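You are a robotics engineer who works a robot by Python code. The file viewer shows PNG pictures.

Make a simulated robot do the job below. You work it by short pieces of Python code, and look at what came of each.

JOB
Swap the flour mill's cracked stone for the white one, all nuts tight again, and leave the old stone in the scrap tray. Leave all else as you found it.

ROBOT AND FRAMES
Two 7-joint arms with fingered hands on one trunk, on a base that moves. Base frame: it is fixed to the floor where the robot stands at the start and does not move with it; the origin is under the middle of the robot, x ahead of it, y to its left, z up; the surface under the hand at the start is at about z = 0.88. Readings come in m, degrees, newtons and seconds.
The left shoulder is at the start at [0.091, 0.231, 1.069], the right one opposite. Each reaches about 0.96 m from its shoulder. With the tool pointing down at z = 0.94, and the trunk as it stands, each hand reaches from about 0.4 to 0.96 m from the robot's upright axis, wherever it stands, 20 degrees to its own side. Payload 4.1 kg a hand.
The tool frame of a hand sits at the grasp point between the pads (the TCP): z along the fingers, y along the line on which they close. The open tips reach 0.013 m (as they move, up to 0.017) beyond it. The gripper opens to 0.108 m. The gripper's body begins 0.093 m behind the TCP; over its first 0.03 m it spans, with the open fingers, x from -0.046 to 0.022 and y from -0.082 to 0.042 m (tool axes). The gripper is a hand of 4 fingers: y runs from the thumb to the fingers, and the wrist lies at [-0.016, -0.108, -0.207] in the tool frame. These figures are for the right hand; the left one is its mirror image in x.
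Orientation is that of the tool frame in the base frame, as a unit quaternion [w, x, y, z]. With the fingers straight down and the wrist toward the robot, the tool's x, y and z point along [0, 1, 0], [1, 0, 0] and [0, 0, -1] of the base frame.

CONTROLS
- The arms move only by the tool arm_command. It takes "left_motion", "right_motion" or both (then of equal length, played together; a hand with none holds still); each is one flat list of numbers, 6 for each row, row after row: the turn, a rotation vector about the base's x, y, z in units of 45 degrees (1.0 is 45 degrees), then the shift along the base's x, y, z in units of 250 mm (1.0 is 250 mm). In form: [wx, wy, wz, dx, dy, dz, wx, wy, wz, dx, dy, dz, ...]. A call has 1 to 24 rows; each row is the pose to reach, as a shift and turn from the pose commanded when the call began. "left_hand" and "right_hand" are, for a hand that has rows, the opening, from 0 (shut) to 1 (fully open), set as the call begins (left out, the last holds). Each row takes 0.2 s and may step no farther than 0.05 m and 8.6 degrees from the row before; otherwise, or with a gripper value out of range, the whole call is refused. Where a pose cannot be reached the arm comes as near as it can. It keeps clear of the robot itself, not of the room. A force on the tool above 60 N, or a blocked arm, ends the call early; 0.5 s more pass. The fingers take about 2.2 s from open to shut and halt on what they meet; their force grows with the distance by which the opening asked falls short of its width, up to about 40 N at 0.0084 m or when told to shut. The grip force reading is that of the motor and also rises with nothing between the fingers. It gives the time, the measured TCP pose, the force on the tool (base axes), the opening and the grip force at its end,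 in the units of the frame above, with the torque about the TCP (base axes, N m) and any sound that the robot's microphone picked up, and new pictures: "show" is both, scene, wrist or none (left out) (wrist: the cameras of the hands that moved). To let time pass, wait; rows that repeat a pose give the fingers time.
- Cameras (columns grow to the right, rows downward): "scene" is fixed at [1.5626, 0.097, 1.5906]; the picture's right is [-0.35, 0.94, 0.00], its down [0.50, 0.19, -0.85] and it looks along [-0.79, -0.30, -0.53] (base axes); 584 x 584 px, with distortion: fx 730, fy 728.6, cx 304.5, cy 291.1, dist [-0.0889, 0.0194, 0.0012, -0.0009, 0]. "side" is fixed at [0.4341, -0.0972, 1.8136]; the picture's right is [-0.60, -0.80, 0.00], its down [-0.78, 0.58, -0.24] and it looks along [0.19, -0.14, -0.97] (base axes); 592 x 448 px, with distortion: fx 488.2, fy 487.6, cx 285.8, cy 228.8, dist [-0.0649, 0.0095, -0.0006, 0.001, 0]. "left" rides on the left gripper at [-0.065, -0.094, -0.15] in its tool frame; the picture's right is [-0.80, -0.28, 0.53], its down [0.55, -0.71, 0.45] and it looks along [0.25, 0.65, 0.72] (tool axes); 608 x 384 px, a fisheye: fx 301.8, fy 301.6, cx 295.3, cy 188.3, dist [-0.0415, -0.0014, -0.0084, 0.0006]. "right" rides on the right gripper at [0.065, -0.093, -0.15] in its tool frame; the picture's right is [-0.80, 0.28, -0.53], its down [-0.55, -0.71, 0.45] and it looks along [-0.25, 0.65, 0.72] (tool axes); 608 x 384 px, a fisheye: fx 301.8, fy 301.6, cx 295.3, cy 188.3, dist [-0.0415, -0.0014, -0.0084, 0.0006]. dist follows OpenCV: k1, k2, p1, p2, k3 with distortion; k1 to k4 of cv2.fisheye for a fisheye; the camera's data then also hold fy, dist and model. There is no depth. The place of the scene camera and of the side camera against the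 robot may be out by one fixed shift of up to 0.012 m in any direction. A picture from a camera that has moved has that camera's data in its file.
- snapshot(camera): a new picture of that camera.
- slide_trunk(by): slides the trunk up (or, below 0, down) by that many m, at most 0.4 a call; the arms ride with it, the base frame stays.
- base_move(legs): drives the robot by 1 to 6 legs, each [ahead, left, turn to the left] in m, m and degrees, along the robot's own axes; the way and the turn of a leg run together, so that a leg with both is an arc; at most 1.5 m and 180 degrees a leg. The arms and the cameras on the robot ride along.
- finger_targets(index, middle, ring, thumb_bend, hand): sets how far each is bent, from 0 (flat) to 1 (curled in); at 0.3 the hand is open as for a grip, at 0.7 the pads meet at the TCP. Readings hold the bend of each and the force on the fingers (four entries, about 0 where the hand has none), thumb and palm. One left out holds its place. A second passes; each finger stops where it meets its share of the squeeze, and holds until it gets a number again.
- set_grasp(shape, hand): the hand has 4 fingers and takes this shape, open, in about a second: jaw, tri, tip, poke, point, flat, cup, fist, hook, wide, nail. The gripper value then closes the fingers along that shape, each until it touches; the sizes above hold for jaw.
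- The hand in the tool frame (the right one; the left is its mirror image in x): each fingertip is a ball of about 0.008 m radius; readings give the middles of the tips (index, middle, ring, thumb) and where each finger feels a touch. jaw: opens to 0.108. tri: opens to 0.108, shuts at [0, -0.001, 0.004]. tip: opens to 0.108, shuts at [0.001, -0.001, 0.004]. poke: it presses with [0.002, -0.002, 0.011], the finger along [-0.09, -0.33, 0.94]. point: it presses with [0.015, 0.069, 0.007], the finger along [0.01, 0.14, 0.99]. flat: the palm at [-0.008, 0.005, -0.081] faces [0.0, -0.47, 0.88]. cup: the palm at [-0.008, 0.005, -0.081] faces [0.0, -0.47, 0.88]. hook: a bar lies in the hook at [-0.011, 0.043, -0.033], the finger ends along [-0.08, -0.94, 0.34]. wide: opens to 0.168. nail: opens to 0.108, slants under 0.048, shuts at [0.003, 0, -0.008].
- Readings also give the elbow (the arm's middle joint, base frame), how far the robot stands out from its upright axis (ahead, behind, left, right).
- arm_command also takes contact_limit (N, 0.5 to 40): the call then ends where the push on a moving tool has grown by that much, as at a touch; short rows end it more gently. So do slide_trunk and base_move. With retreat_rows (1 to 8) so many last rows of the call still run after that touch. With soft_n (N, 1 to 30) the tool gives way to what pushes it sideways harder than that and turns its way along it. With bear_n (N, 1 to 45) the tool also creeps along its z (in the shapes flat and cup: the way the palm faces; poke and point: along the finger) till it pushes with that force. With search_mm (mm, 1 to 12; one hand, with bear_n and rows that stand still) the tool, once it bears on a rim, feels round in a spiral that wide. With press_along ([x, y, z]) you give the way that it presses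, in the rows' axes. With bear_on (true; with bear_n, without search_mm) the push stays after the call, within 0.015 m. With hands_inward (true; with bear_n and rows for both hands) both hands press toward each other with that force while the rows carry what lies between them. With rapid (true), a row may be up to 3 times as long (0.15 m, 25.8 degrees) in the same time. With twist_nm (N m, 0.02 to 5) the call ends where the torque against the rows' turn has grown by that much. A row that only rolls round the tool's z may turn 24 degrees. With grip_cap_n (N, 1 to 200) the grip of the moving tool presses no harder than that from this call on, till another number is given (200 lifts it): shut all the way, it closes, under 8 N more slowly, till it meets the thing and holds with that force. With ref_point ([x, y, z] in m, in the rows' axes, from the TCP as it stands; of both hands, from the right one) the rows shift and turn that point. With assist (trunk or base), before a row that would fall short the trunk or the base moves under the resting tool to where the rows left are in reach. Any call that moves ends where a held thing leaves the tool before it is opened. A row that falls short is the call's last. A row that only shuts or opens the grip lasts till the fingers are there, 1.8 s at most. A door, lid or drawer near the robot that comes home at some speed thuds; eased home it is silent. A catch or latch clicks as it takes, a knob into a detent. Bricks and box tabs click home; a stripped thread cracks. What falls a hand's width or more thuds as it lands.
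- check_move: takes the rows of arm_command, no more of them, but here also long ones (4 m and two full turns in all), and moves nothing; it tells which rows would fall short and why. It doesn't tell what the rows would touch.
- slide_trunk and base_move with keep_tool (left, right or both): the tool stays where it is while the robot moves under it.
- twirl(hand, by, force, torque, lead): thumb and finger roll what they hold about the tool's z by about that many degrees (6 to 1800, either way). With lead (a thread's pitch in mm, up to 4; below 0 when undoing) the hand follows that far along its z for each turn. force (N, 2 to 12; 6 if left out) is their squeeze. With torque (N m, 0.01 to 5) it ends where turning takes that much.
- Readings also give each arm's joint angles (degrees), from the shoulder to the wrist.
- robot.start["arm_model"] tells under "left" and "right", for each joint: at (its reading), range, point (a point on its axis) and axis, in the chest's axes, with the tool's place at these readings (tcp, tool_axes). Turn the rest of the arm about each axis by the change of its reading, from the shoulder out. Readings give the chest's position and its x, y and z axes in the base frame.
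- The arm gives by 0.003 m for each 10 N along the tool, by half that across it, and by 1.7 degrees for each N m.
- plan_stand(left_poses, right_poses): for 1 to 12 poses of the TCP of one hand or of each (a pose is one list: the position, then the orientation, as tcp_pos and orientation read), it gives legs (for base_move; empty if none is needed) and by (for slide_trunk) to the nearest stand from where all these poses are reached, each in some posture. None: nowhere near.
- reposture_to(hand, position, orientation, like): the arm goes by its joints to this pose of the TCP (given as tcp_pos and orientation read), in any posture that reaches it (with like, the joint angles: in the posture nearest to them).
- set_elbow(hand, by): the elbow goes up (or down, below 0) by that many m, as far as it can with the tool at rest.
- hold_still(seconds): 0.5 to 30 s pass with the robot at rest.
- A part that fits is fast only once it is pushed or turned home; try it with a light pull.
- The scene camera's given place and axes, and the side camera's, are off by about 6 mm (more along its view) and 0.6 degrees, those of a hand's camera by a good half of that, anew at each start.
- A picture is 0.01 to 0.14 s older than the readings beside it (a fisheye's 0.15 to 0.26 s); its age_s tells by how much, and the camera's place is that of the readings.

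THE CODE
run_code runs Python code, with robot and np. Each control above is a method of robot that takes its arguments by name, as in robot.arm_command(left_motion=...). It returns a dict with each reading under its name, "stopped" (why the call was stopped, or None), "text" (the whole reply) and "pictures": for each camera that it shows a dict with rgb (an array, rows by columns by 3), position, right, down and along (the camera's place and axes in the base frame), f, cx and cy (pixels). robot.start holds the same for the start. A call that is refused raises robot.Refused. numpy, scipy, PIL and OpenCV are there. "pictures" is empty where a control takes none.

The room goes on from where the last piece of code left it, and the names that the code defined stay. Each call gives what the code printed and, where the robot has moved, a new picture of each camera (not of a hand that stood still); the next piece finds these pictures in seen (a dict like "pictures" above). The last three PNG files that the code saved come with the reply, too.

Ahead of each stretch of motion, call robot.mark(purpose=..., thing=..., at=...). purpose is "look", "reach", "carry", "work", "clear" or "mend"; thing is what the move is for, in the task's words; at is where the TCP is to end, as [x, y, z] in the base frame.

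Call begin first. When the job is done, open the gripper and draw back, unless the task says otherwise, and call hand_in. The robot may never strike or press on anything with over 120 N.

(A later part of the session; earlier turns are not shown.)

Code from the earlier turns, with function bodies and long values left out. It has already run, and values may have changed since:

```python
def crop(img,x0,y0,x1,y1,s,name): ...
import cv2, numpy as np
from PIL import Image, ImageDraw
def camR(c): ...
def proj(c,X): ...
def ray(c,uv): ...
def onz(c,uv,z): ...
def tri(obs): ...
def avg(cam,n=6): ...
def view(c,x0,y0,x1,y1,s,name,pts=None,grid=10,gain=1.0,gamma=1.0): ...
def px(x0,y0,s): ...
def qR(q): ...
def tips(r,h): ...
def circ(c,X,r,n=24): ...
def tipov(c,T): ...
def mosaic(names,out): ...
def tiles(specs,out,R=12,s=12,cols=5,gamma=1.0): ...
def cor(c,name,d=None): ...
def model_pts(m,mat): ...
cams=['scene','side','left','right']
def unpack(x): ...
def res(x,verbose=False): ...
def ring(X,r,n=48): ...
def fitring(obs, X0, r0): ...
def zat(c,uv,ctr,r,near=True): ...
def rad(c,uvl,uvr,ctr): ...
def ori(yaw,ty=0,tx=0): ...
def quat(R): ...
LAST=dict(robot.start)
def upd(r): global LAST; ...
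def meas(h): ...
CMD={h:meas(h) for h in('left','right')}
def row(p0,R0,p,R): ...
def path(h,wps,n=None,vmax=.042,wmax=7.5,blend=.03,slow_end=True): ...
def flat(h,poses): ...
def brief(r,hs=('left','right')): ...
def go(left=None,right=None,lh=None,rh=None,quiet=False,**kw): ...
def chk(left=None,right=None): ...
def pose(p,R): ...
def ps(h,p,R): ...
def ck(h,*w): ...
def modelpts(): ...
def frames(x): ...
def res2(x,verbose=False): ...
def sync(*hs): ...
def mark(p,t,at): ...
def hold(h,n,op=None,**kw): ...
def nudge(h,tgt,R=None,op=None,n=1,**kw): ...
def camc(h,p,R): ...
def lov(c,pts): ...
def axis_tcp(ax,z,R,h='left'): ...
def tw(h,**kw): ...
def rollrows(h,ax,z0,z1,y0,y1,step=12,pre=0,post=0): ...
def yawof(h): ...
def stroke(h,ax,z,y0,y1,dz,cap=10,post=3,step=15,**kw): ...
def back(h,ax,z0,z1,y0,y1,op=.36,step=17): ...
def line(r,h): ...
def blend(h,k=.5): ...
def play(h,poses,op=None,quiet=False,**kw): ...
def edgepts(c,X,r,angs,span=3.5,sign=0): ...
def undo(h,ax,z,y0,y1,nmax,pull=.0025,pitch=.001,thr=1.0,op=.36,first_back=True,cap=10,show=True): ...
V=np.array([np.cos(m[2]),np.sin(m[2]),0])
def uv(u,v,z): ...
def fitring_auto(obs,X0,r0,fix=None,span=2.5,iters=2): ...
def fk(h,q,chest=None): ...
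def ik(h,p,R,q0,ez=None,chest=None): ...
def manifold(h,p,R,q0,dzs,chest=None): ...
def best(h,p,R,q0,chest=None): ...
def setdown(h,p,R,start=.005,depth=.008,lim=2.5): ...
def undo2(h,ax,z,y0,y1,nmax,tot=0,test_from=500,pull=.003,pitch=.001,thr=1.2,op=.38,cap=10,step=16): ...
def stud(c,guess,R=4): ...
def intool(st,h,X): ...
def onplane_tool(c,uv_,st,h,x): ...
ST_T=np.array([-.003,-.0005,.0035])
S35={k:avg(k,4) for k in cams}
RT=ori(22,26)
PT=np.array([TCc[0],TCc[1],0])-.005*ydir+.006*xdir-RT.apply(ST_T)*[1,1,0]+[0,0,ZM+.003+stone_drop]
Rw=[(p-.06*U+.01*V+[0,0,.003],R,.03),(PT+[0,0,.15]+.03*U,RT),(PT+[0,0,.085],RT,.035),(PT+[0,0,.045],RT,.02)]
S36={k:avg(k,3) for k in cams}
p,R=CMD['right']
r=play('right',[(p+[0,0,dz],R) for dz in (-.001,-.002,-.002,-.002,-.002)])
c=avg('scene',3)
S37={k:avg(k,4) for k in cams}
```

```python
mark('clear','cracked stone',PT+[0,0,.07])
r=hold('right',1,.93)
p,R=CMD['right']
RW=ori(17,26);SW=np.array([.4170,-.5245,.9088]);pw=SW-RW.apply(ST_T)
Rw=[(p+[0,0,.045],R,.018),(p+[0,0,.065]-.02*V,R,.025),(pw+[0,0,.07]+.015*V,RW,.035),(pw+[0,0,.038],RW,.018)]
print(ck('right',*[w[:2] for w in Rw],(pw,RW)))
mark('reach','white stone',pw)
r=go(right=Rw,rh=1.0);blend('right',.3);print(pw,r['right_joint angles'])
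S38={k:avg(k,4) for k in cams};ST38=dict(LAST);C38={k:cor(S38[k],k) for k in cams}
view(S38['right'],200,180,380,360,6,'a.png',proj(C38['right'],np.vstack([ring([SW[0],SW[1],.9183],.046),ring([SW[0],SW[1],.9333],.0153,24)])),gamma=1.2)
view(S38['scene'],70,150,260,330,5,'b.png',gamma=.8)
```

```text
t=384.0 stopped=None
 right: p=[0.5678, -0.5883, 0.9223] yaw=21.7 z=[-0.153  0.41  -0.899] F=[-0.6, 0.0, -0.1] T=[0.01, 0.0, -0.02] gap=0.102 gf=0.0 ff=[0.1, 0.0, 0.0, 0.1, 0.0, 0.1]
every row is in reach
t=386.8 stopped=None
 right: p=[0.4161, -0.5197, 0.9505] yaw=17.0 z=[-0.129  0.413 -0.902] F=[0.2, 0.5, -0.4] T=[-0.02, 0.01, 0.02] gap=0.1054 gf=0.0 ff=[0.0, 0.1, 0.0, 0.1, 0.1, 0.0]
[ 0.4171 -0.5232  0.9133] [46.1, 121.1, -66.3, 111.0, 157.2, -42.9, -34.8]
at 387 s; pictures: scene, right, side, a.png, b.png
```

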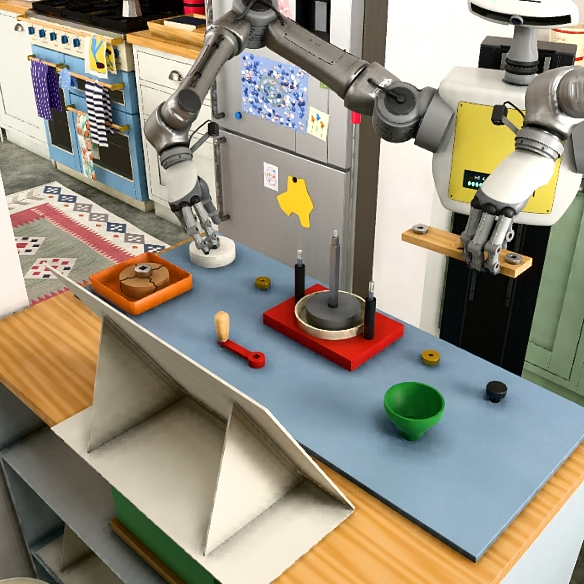

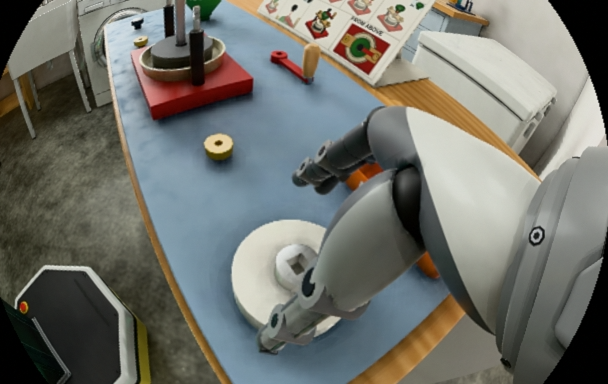

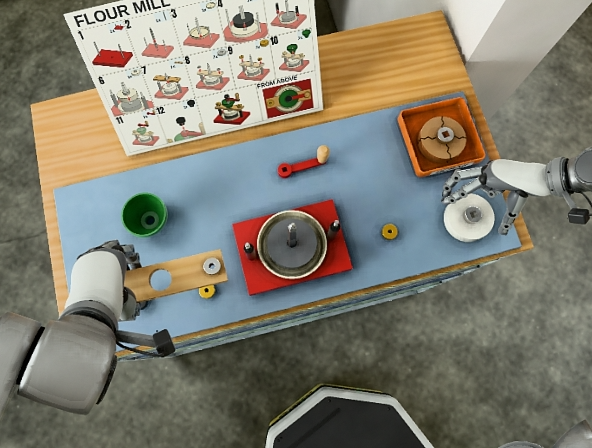

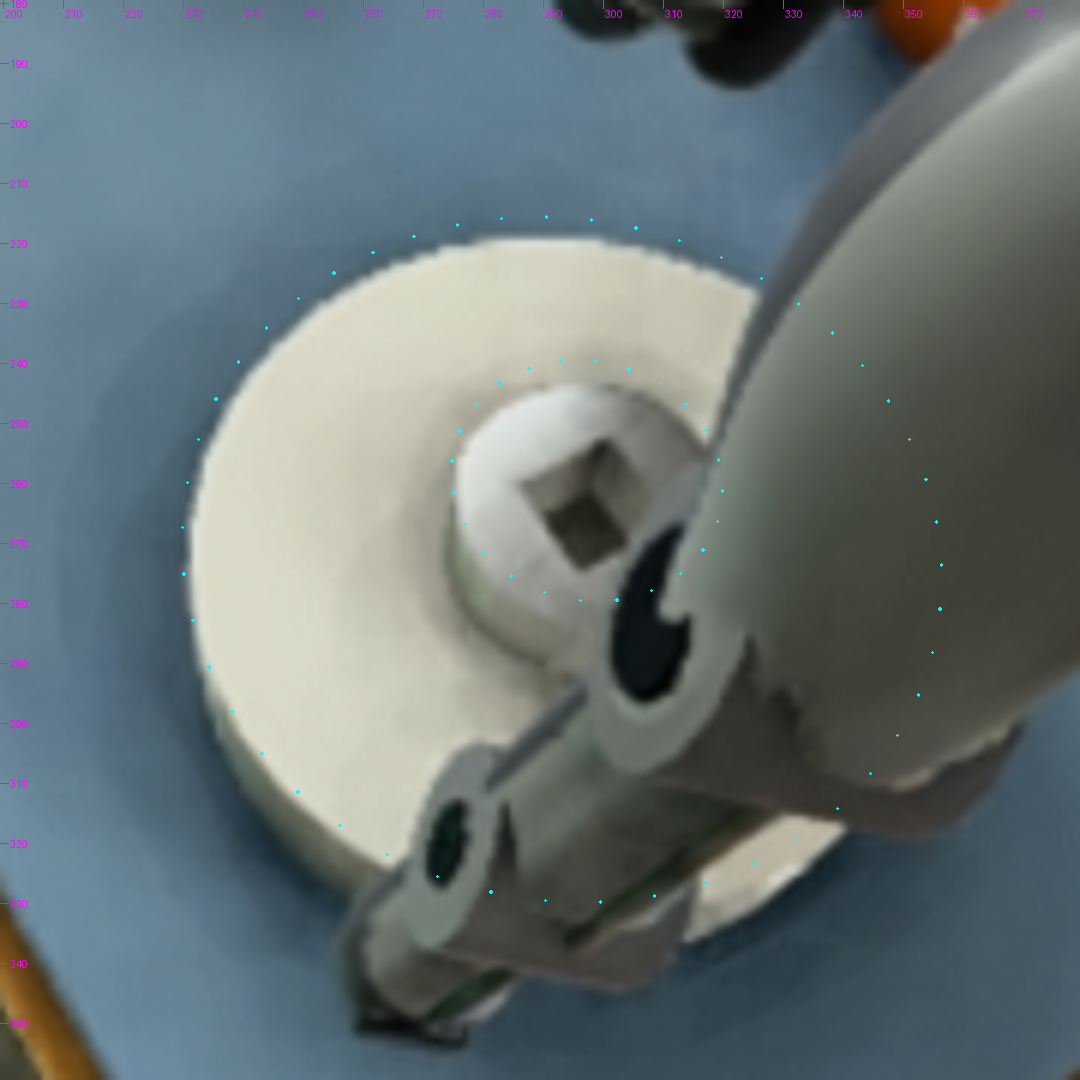

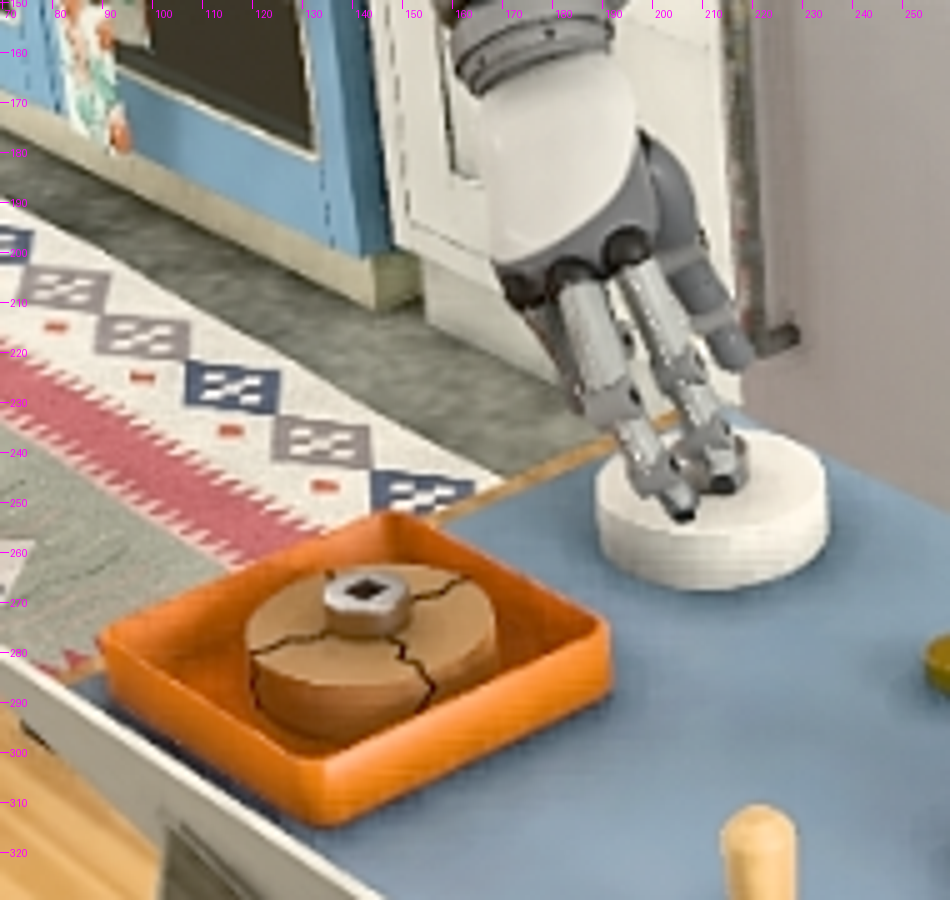

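```python
wf=fitring_auto([(C38['right'],list(range(50,140,6))+list(range(215,250,6)))],[.415,-.5255,.9183],.046,span=3,iters=3,fix={3:.046,2:.9183});print(wf)
wf2=fitring_auto([(C38['right'],list(range(50,140,6))+list(range(215,250,6))),(C38['scene'],list(range(40,130,6))+list(range(130,200,8)))],[.415,-.5255,.9183],.046,span=2.5,iters=3,fix={3:.046});print(wf2)
a=px(200,180,6);Q=[onz(C38['right'],a(*q),.9333) for q in [(520,485),(607,436),(584,572)]]
hd=lambda v:np.degrees(np.arctan2(v[1],v[0]))
print(np.round(Q,4),hd(Q[1]-Q[0])%90-90,hd(Q[2]-Q[0])%90-90,np.linalg.norm(Q[1]-Q[0]),np.linalg.norm(Q[2]-Q[0]),(Q[1]+Q[2])/2)
a=px(200,160,5);c=cor(S35['right'],'right');zz=1.1231+.9868-.9668
Q=[onz(c,a(*q),zz) for q in [(441,341),(521,292),(585,363),(505,414)]]
print(np.mean(Q,0),[round(hd(Q[(i+1)%4]-Q[i])%90-90,1) for i in range(4)],[round(np.linalg.norm(Q[(i+1)%4]-Q[i]),4) for i in range(4)])
```

```text
(array([ 0.4153, -0.527 ,  0.9183,  0.046 ]), np.float64(0.21), 21)
(array([ 0.4149, -0.5273,  0.9188,  0.046 ]), np.float64(0.34), 45)
[[ 0.4115 -0.519   0.9333]
 [ 0.4227 -0.5233  0.9333]
 [ 0.4069 -0.5306  0.9333]] -21.322288874087405 -21.84364153379734 0.012016488031006328 0.012505992095034448 [ 0.4148 -0.5269  0.9333]
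[ 0.5777 -0.2174  1.1431] [np.float64(-19.2), np.float64(-20.5), np.float64(-20.0), np.float64(-19.8)] [np.float64(0.0119), np.float64(0.0117), np.float64(0.0118), np.float64(0.0115)]
at 387 s; pictures: none, as the robot has not moved
```

```python
SW=np.array([.4151,-.5271,.9090]);pw=SW-RW.apply(ST_T)
CMD['right']=(meas('right')[0],CMD['right'][1])
rows=[(pw+[0,0,dz],RW) for dz in (.031,.023,.015,.008,.003,0)]
print(ck('right',*rows))
r=play('right',rows,contact_limit=5);print(pw,r['right_joint angles'])
assert not r['stopped'] and 'out of reach' not in r['text']
r=hold('right',4,0.0,grip_cap_n=28);print(r['right_fingertips'],r.get('right_touch'),r.get('right_mean force'))
W_ON=(CMD['right'],meas('right'));S39={k:avg(k,4) for k in cams};ST39=dict(LAST)
view(S39['right'],200,160,360,360,5,'a.png',gamma=1.2)
view(S39['scene'],150,180,260,290,8,'b.png',gamma=.9)
```

```text
every row is in reach
t=389.0 stopped=None
 right: p=[0.4158, -0.5274, 0.9123] yaw=17.0 z=[-0.129  0.415 -0.9  ] F=[-0.3, -1.0, -0.3] T=[0.01, 0.02, 0.0] gap=0.1054 gf=0.0 ff=[0.0, 0.1, 0.1, 0.1, 0.0, 0.1]
[ 0.4152 -0.5258  0.9135] [44.9, 118.0, -69.7, 108.9, 158.4, -40.6, -39.7]
t=391.1 stopped=None
 right: p=[0.4157, -0.5274, 0.9122] yaw=16.9 z=[-0.128  0.413 -0.902] F=[-0.2, -0.2, -0.4] T=[-0.03, 0.07, -0.07] gap=0.0903 gf=28.4 ff=[12.6, 12.7, 0.0, 0.0, 25.0, 0.1]
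[[0.0105, 0.0485, 0.0044], [-0.0087, 0.0481, 0.0042], [-0.0276, -0.0079, -0.0673], [-0.0058, -0.051, 0.0035]] [[0.0092, 0.0434, 0.0029], [-0.0089, 0.044, 0.0052], None, [-0.0049, -0.0462, 0.0031]] [0.22, -0.02, 0.23]
at 391 s; pictures: scene, right, side, a.png, b.png
```

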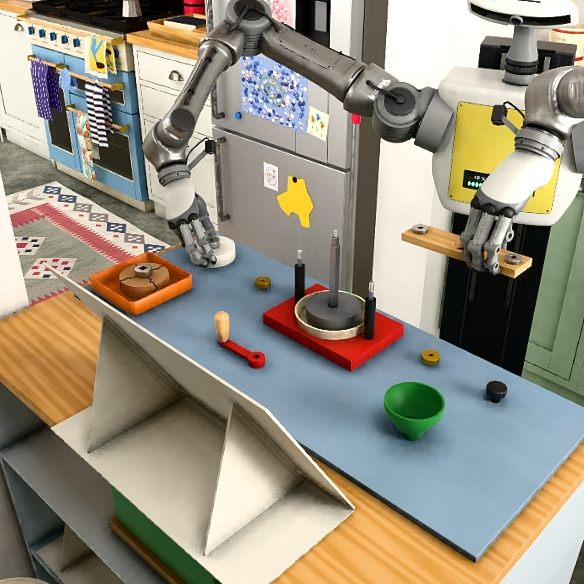

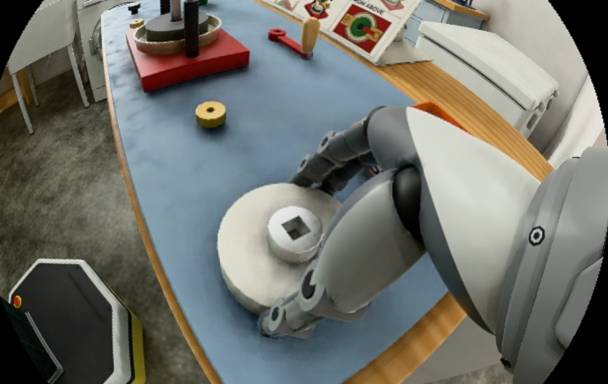

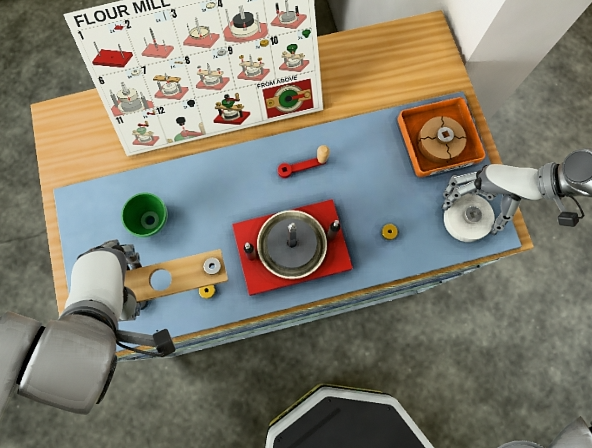

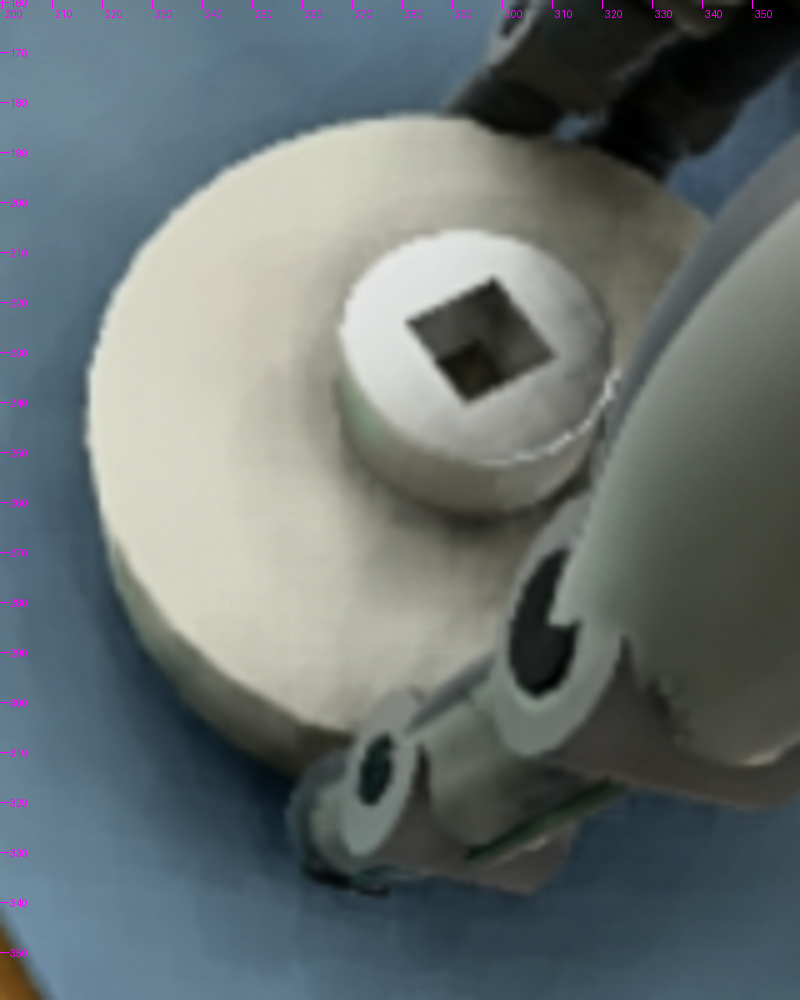

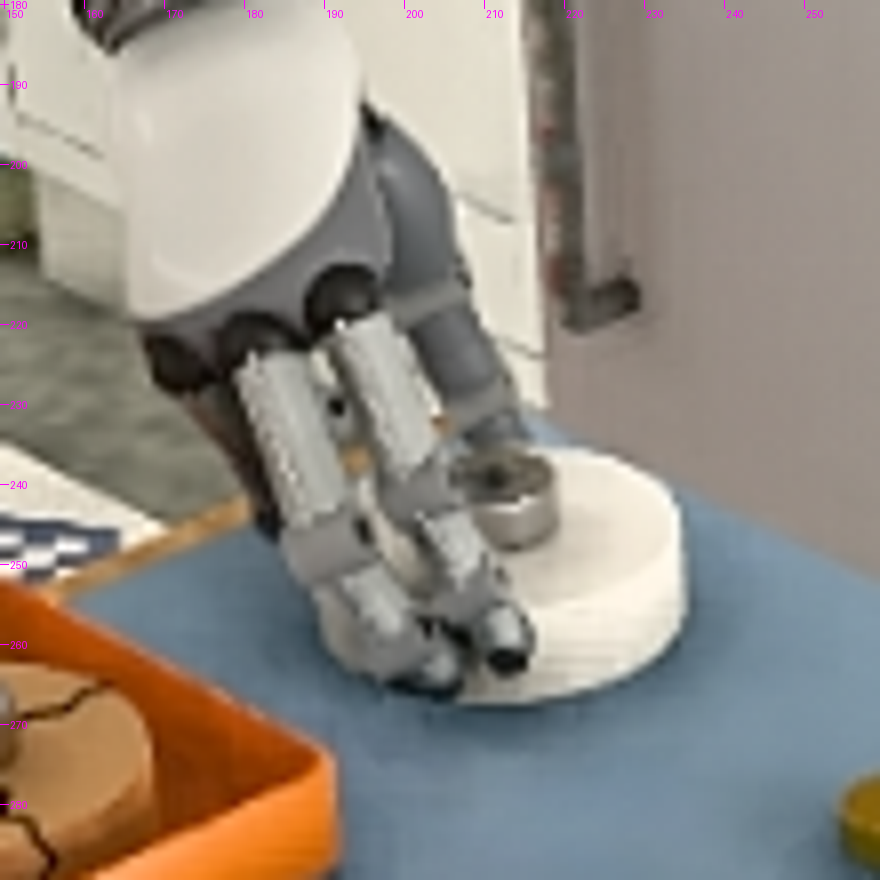

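```python
S40={n:cor(avg(n,4),n) for n in cams}
for n in cams: Image.fromarray(S40[n]['rgb']).save(f'/tmp/{n}.png')
mosaic(['/tmp/left.png','/tmp/right.png'],'hands.png')
view(S40['scene'],0,0,584,584,2,'scene.png',grid=50)
view(S40['side'],0,0,592,448,2,'side.png',grid=50)
```

```text
at 391 s; pictures: hands.png, scene.png, side.png
```

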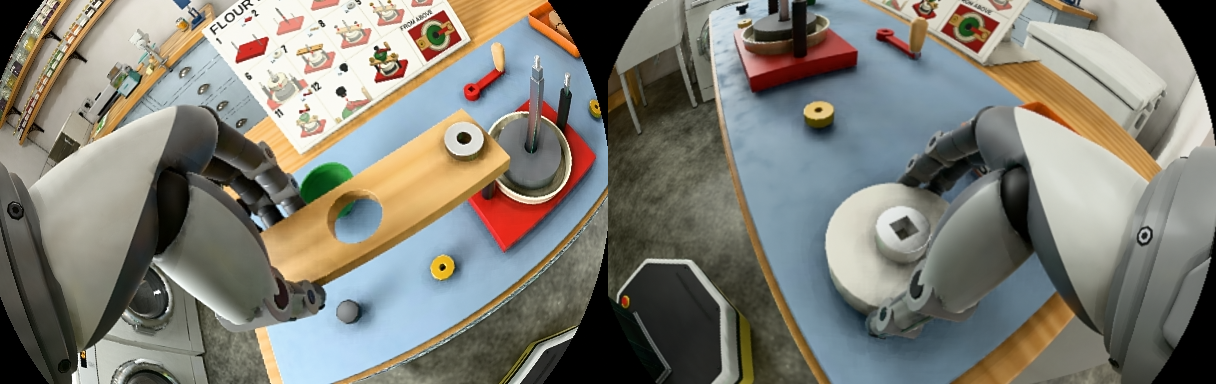

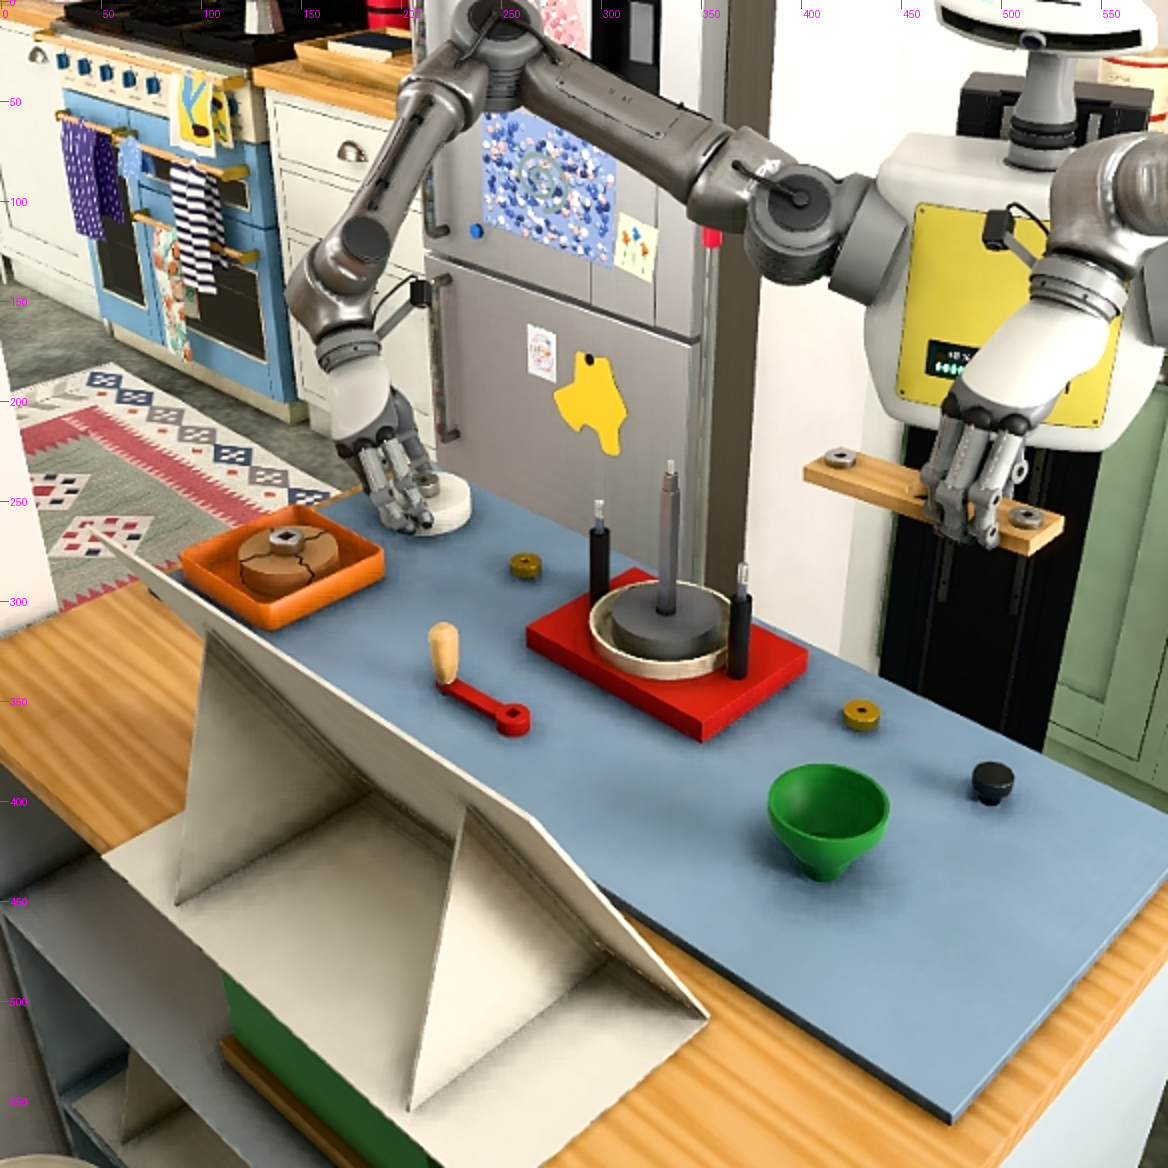

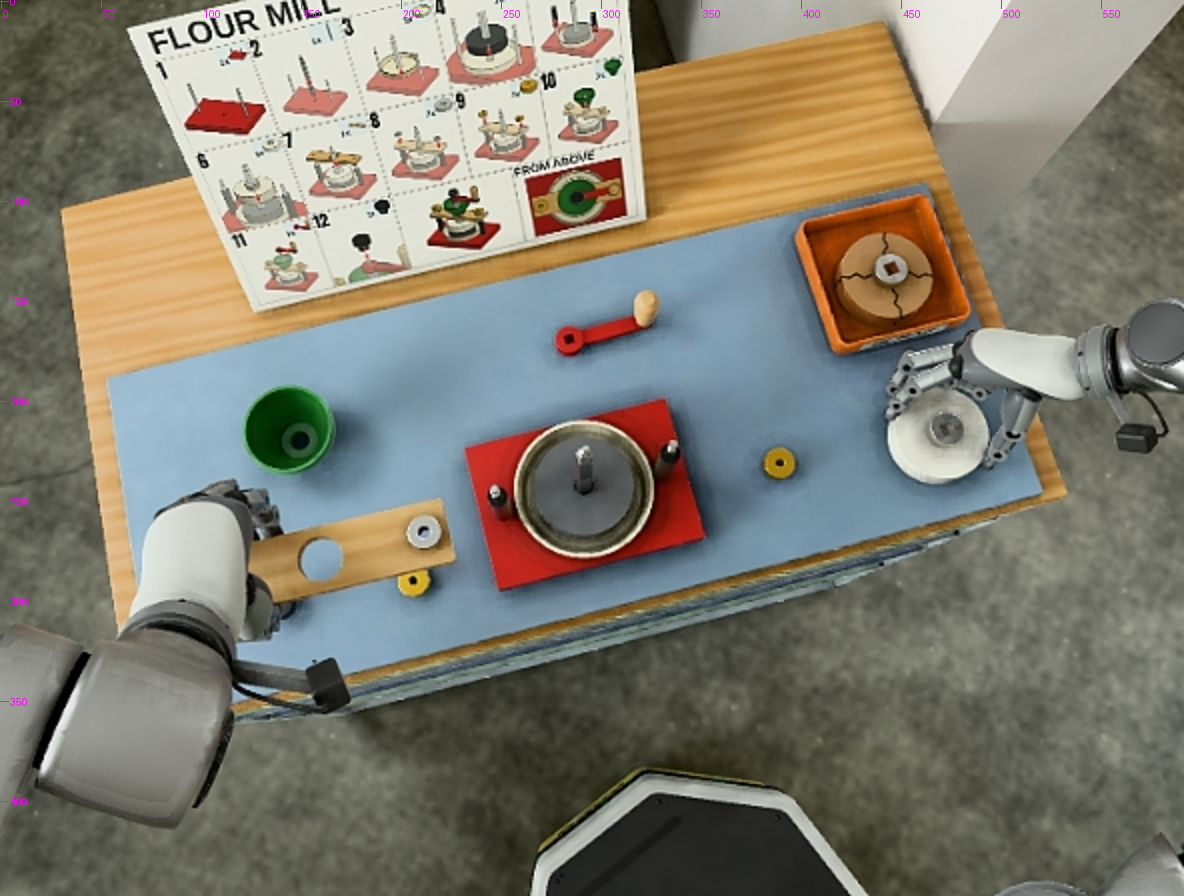

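```python
RW=CMD['right'][1];pw=CMD['right'][0].copy()
RI=ori(18.5,26)
OVER=np.array([0.5770,-0.2150,1.120])
print(ck('right',(pw+[0,0,.04],RW),(pw+[0.03,0.06,.14],RW),(np.array([.53,-.30,1.125]),RI),(OVER,RI),(OVER-[0,0,.155],RI)))
mark('carry','white stone',[0.5764,-0.2134,0.967])
r=play('right',[(pw+[0,0,z],RW) for z in (.002,.007,.016,.028,.04)])
S41={n:cor(avg(n,4),n) for n in cams};ST41=dict(LAST)
view(S39['right'],210,170,360,340,5,'/tmp/a.png');view(S41['right'],210,170,360,340,5,'/tmp/b.png');mosaic(['/tmp/a.png','/tmp/b.png'],'m.png')
```

```text
every row is in reach
t=392.6 stopped=None
 right: p=[0.4185, -0.5282, 0.9533] yaw=16.9 z=[-0.128  0.413 -0.902] F=[0.3, -0.6, -5.2] T=[0.0, -0.04, -0.01] gap=0.0903 gf=28.1 ff=[12.5, 12.9, 0.0, 0.0, 25.4, 0.1]
at 393 s; pictures: scene, right, side, a.png, b.png, m.png
```

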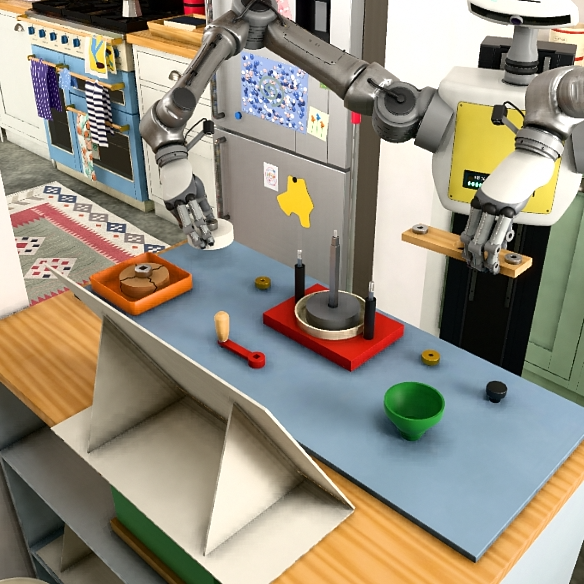

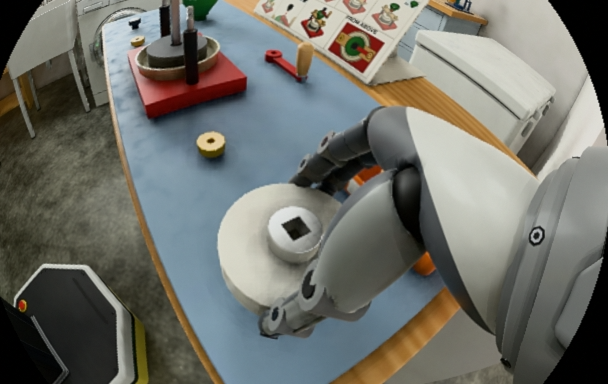

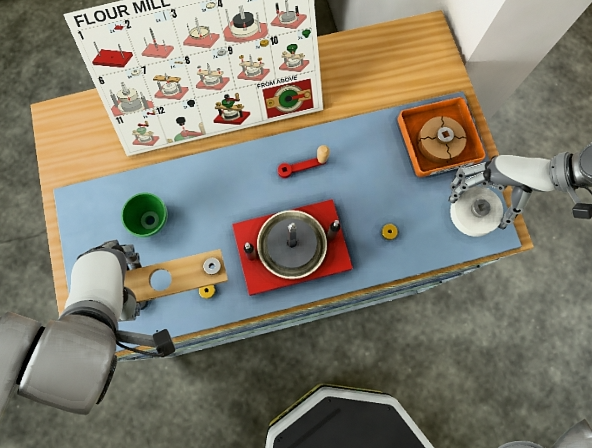

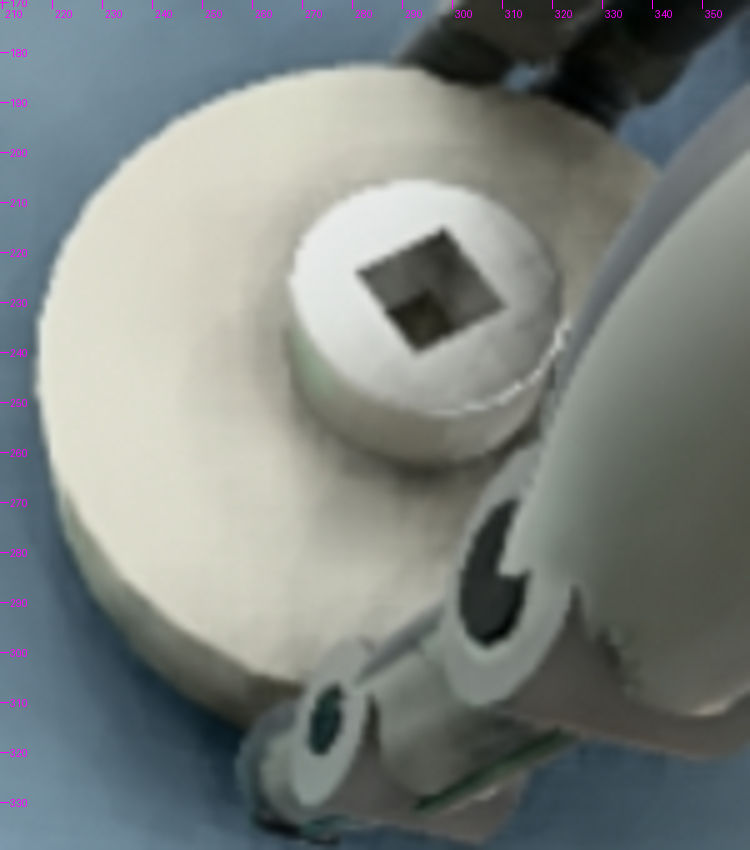

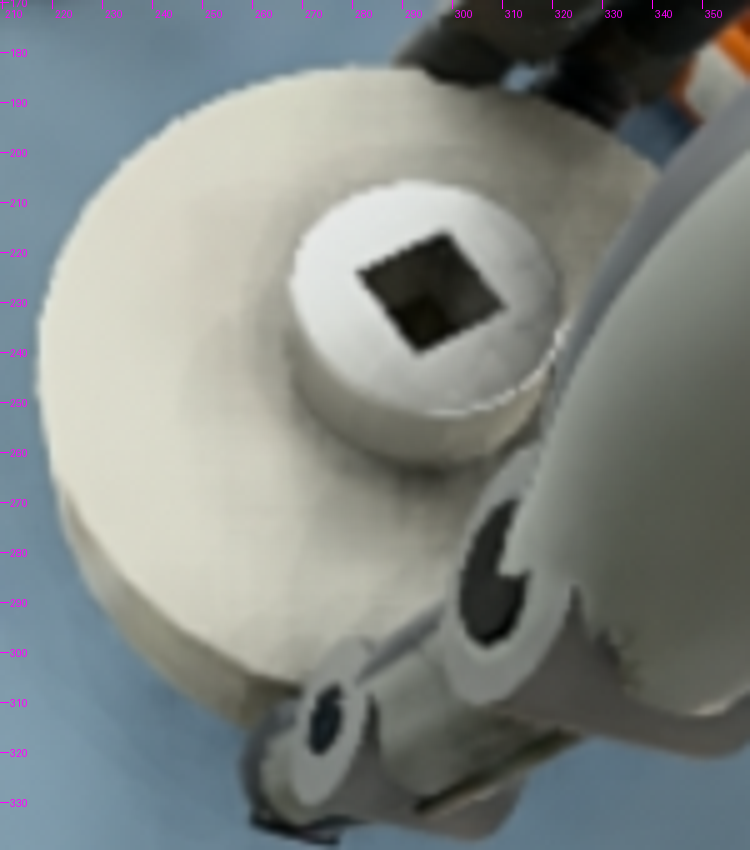

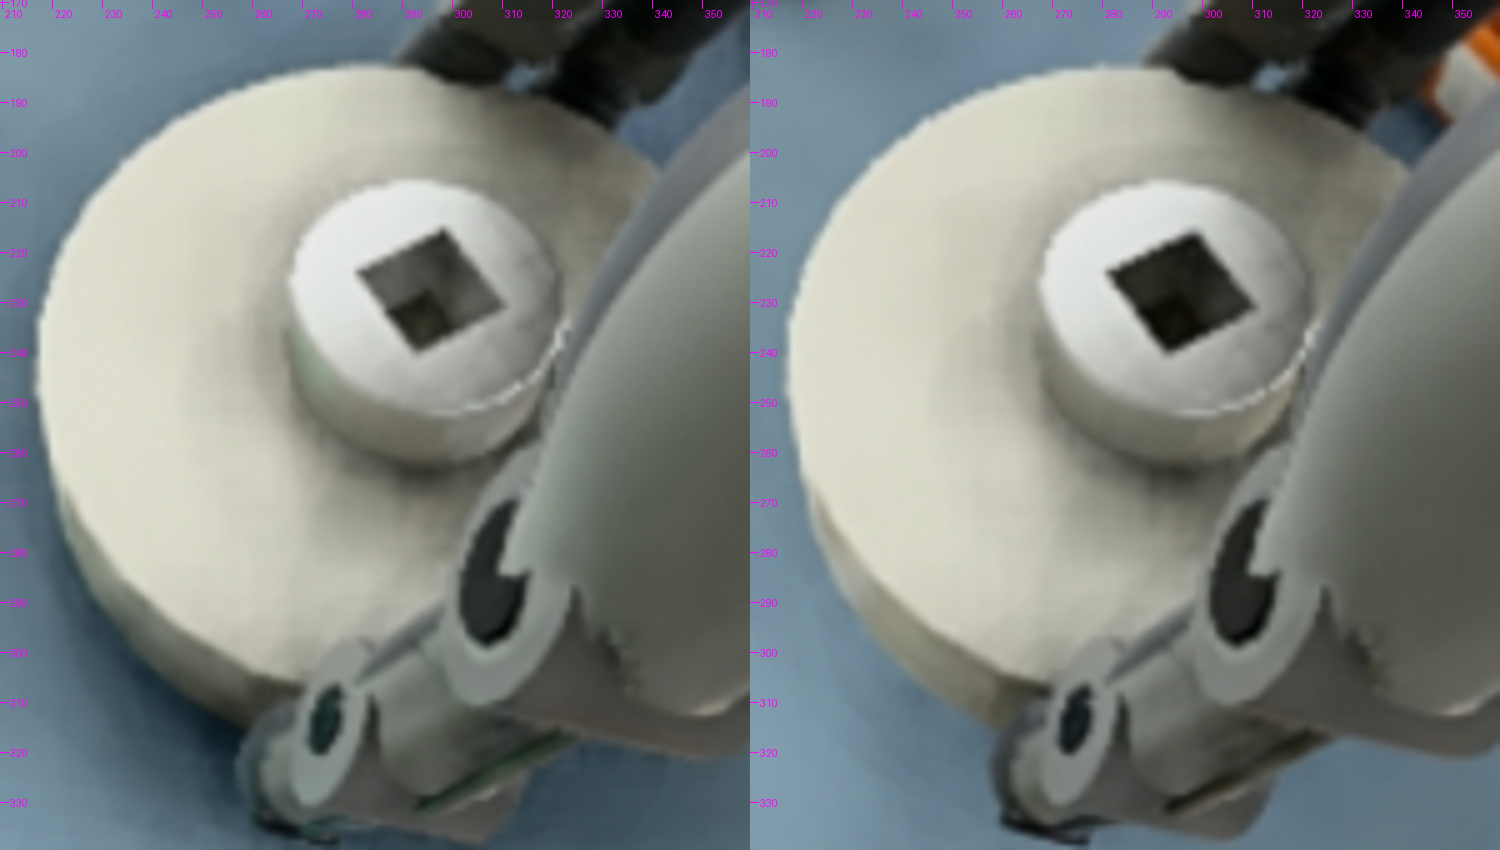

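```python
cs=[(280.7,223.7),(298.7,214.5),(311,229.9),(292.9,240.1)]
P=np.array([onz(S39['right'],c,.9333) for c in cs]);print(P.round(4),[round(np.linalg.norm(P[i]-P[i-1]),4) for i in range(4)])
H=P.mean(0);Ht=intool(ST39,'right',H);print(H,Ht,RI.apply(Ht))
print([round(hd(P[i]-P[i-1]),1) for i in range(4)])
# stone top ring
print(fitring_auto([(S39['right'],np.arange(20,200,6))],[H[0],H[1],.9183],.046,fix={2:.9183}))
print(fitring_auto([(S39['right'],np.arange(0,360,10))],[H[0],H[1],.9333],.015,fix={2:.9333}))
tip=np.array([0.5777,-0.2166,1.086])
sp=[]
for n in cams:
    u=proj(S41[n],tip)[0];print(n,u)
    if n!='right':view(S41[n],u[0]-20,u[1]-15,u[0]+20,u[1]+45,12,f'/tmp/{n}.png',pts=[u],grid=5)
mosaic([f'/tmp/{n}.png' for n in ('scene','side','left')],'m.png')
```

```text
[[ 0.4139 -0.5169  0.9333]
 [ 0.426  -0.5215  0.9333]
 [ 0.4214 -0.5331  0.9333]
 [ 0.4092 -0.5286  0.9333]] [np.float64(0.0126), np.float64(0.0129), np.float64(0.0125), np.float64(0.0129)]
[ 0.4176 -0.525   0.9333] [ 0.0107  0.0025 -0.0183] [0.0018 0.0023 0.0211]
[np.float64(67.9), np.float64(-20.9), np.float64(-111.8), np.float64(159.6)]
(array([ 0.4176, -0.5245,  0.9183,  0.0461]), np.float64(0.16), 30)
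(array([ 0.4169, -0.525 ,  0.9333,  0.0156]), np.float64(0.35), 36)
scene [334.7858 228.9512]
side [292.8959 224.1469]
left [538.3545  56.5945]
right [174.5649 -44.0163]
at 393 s; pictures: side.png, left.png, m.png
```

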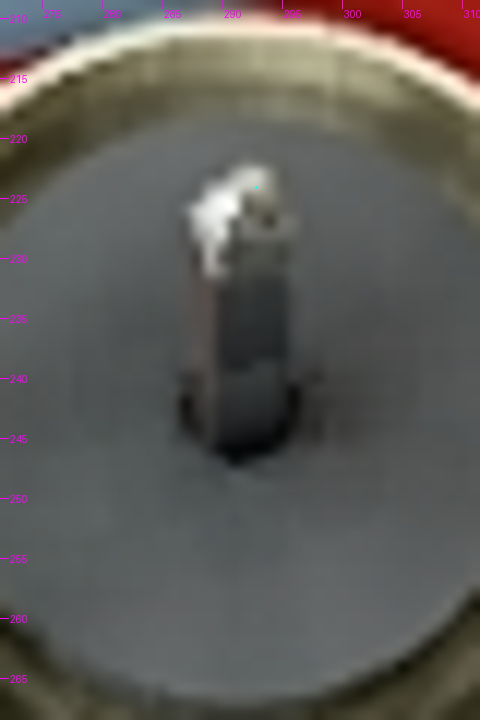

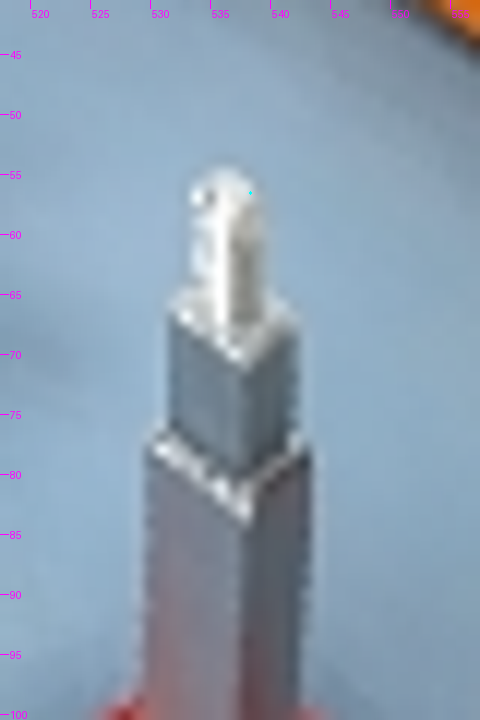

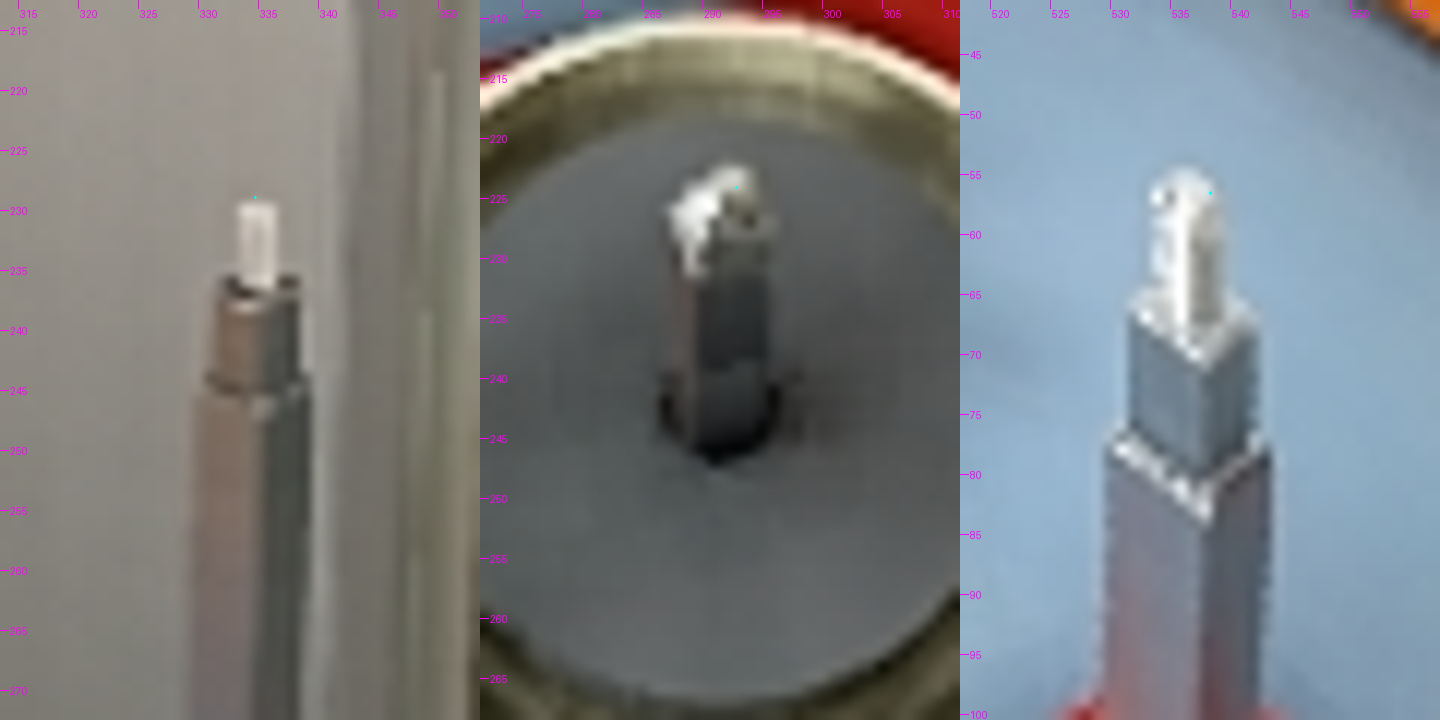

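```python
print(tri([(S41['scene'],(335.0,229.8)),(S41['side'],(292.5,224.0)),(S41['left'],(536.0,56.3))]))
print(tri([(S41['scene'],(335.0,229.8)),(S41['side'],(292.5,224.0))]))
# main square top corners in left cam
for z in (1.060,):
    Q=np.array([onz(S41['left'],c,z) for c in [(529.6,77.2),(537.6,83.8),(543.3,77.5)]]);print(Q.round(4),hd(Q[1]-Q[0]),hd(Q[2]-Q[1]),np.linalg.norm(Q[1]-Q[0]),np.linalg.norm(Q[2]-Q[1]),(Q[0]+Q[2])/2)
def sq(c,a,h):
    t=np.radians(h+45+90*np.arange(4));return np.array(c)+a/np.sqrt(2)*np.c_[np.cos(t),np.sin(t),0*t]
for h in(-30,-25,-20,-15):
    print(h,[proj(S41[n],sq([.5785,-.2165,1.05],.011,h))[:,0].round(1) for n in('scene','left')])
for n in ('scene','left'):
    g=S41[n]['rgb'].astype(float)
    y0,x0=(255,326) if n=='scene' else (92,526)
    print(n,np.arange(x0,x0+19));print(g[y0-3:y0+4,x0:x0+19].mean(0).T.round())
```

```text
(array([ 0.5792, -0.2161,  1.0854]), [array([-0.2, -0.1]), array([-0.5, -0.3]), array([0.8, 0.6])])
(array([ 0.5784, -0.2162,  1.0849]), [array([-0.1,  0. ]), array([-0.1,  0.1])])
[[ 0.5865 -0.2121  1.06  ]
 [ 0.5764 -0.2077  1.06  ]
 [ 0.5726 -0.2197  1.06  ]] 156.08810631653353 -107.89645279762595 0.011028420457137469 0.012683589830962742 [ 0.5795 -0.2159  1.06  ]
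-30 [array([333.9, 339. , 334.4, 329.3]), array([530.5, 537.5, 544. , 537. ])]
-25 [array([334.3, 339. , 334. , 329.3]), array([530.5, 538.1, 544. , 536.5])]
-20 [array([334.7, 339. , 333.6, 329.3]), array([530.6, 538.7, 543.9, 535.9])]
-15 [array([335.1, 338.9, 333.2, 329.4]), array([530.7, 539.3, 543.7, 535.3])]
scene [326 327 328 329 330 331 332 333 334 335 336 337 338 339 340 341 342 343 344]
[[136. 136. 138. 136. 123. 120. 123. 123. 124. 104.  75.  74.  71.  78. 147. 132. 114. 112. 113.]
 [134. 134. 134. 129. 112. 105. 107. 108. 111.  96.  73.  76.  74.  79. 147. 131. 113. 109. 110.]
 [126. 127. 127. 121. 103.  96.  98.  99. 102.  88.  67.  71.  68.  73. 140. 124. 105. 102. 102.]]
left [526 527 528 529 530 531 532 533 534 535 536 537 538 539 540 541 542 543 544]
[[142. 142. 146. 153. 123. 128. 131. 128. 126. 124. 125. 125.  90.  87.  88.  87.  78. 113. 137.]
 [171. 170. 170. 165. 121. 117. 121. 124. 126. 127. 129. 128.  90.  85.  89.  92.  89. 131. 160.]
 [195. 194. 192. 184. 135. 129. 132. 136. 139. 141. 143. 140. 100.  94.  97. 101. 101. 146. 179.]]
at 393 s; pictures: none, as the robot has not moved
```

```python
RI=ori(17.5,26)
SPT=np.array([0.5787,-0.2162,1.085])
OVER=SPT-RI.apply(Ht);OVER[2]=1.1145;print(OVER)
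W=[(pw+[0.02,0.04,.13],RW),(np.array([.50,-.37,1.125]),RI),(np.array([.555,-.26,1.128]),RI),(OVER+[0,0,.008],RI,.015),(OVER,RI,.006)]
print(ck('right',*[w[:2] for w in W]))
r=go(right=W,vmax=.035)
S42={n:cor(avg(n,5),n) for n in cams};ST42=dict(LAST)
for n in ('scene','side','left'):
    u=proj(S42[n],SPT+[0,0,.015])[0];view(S42[n],u[0]-45,u[1]-45,u[0]+45,u[1]+45,6,f'/tmp/{n}.png',pts=proj(S42[n],[SPT]))
mosaic([f'/tmp/{n}.png' for n in ('scene','side','left')],'m.png')
view(S42['right'],210,170,360,340,5,'/tmp/b.png',pts=proj(S42['right'],[SPT]))
```

```text
[ 0.5768 -0.2184  1.1145]
every row is in reach
t=396.5 stopped=None
 right: p=[0.5795, -0.2201, 1.1161] yaw=17.5 z=[-0.133  0.421 -0.897] F=[-0.6, 0.0, -5.1] T=[0.02, 0.01, -0.02] gap=0.0892 gf=27.8 ff=[12.5, 12.3, 0.0, 0.0, 24.6, 0.0]
at 396 s; pictures: scene, right, side, left.png, m.png, b.png
```

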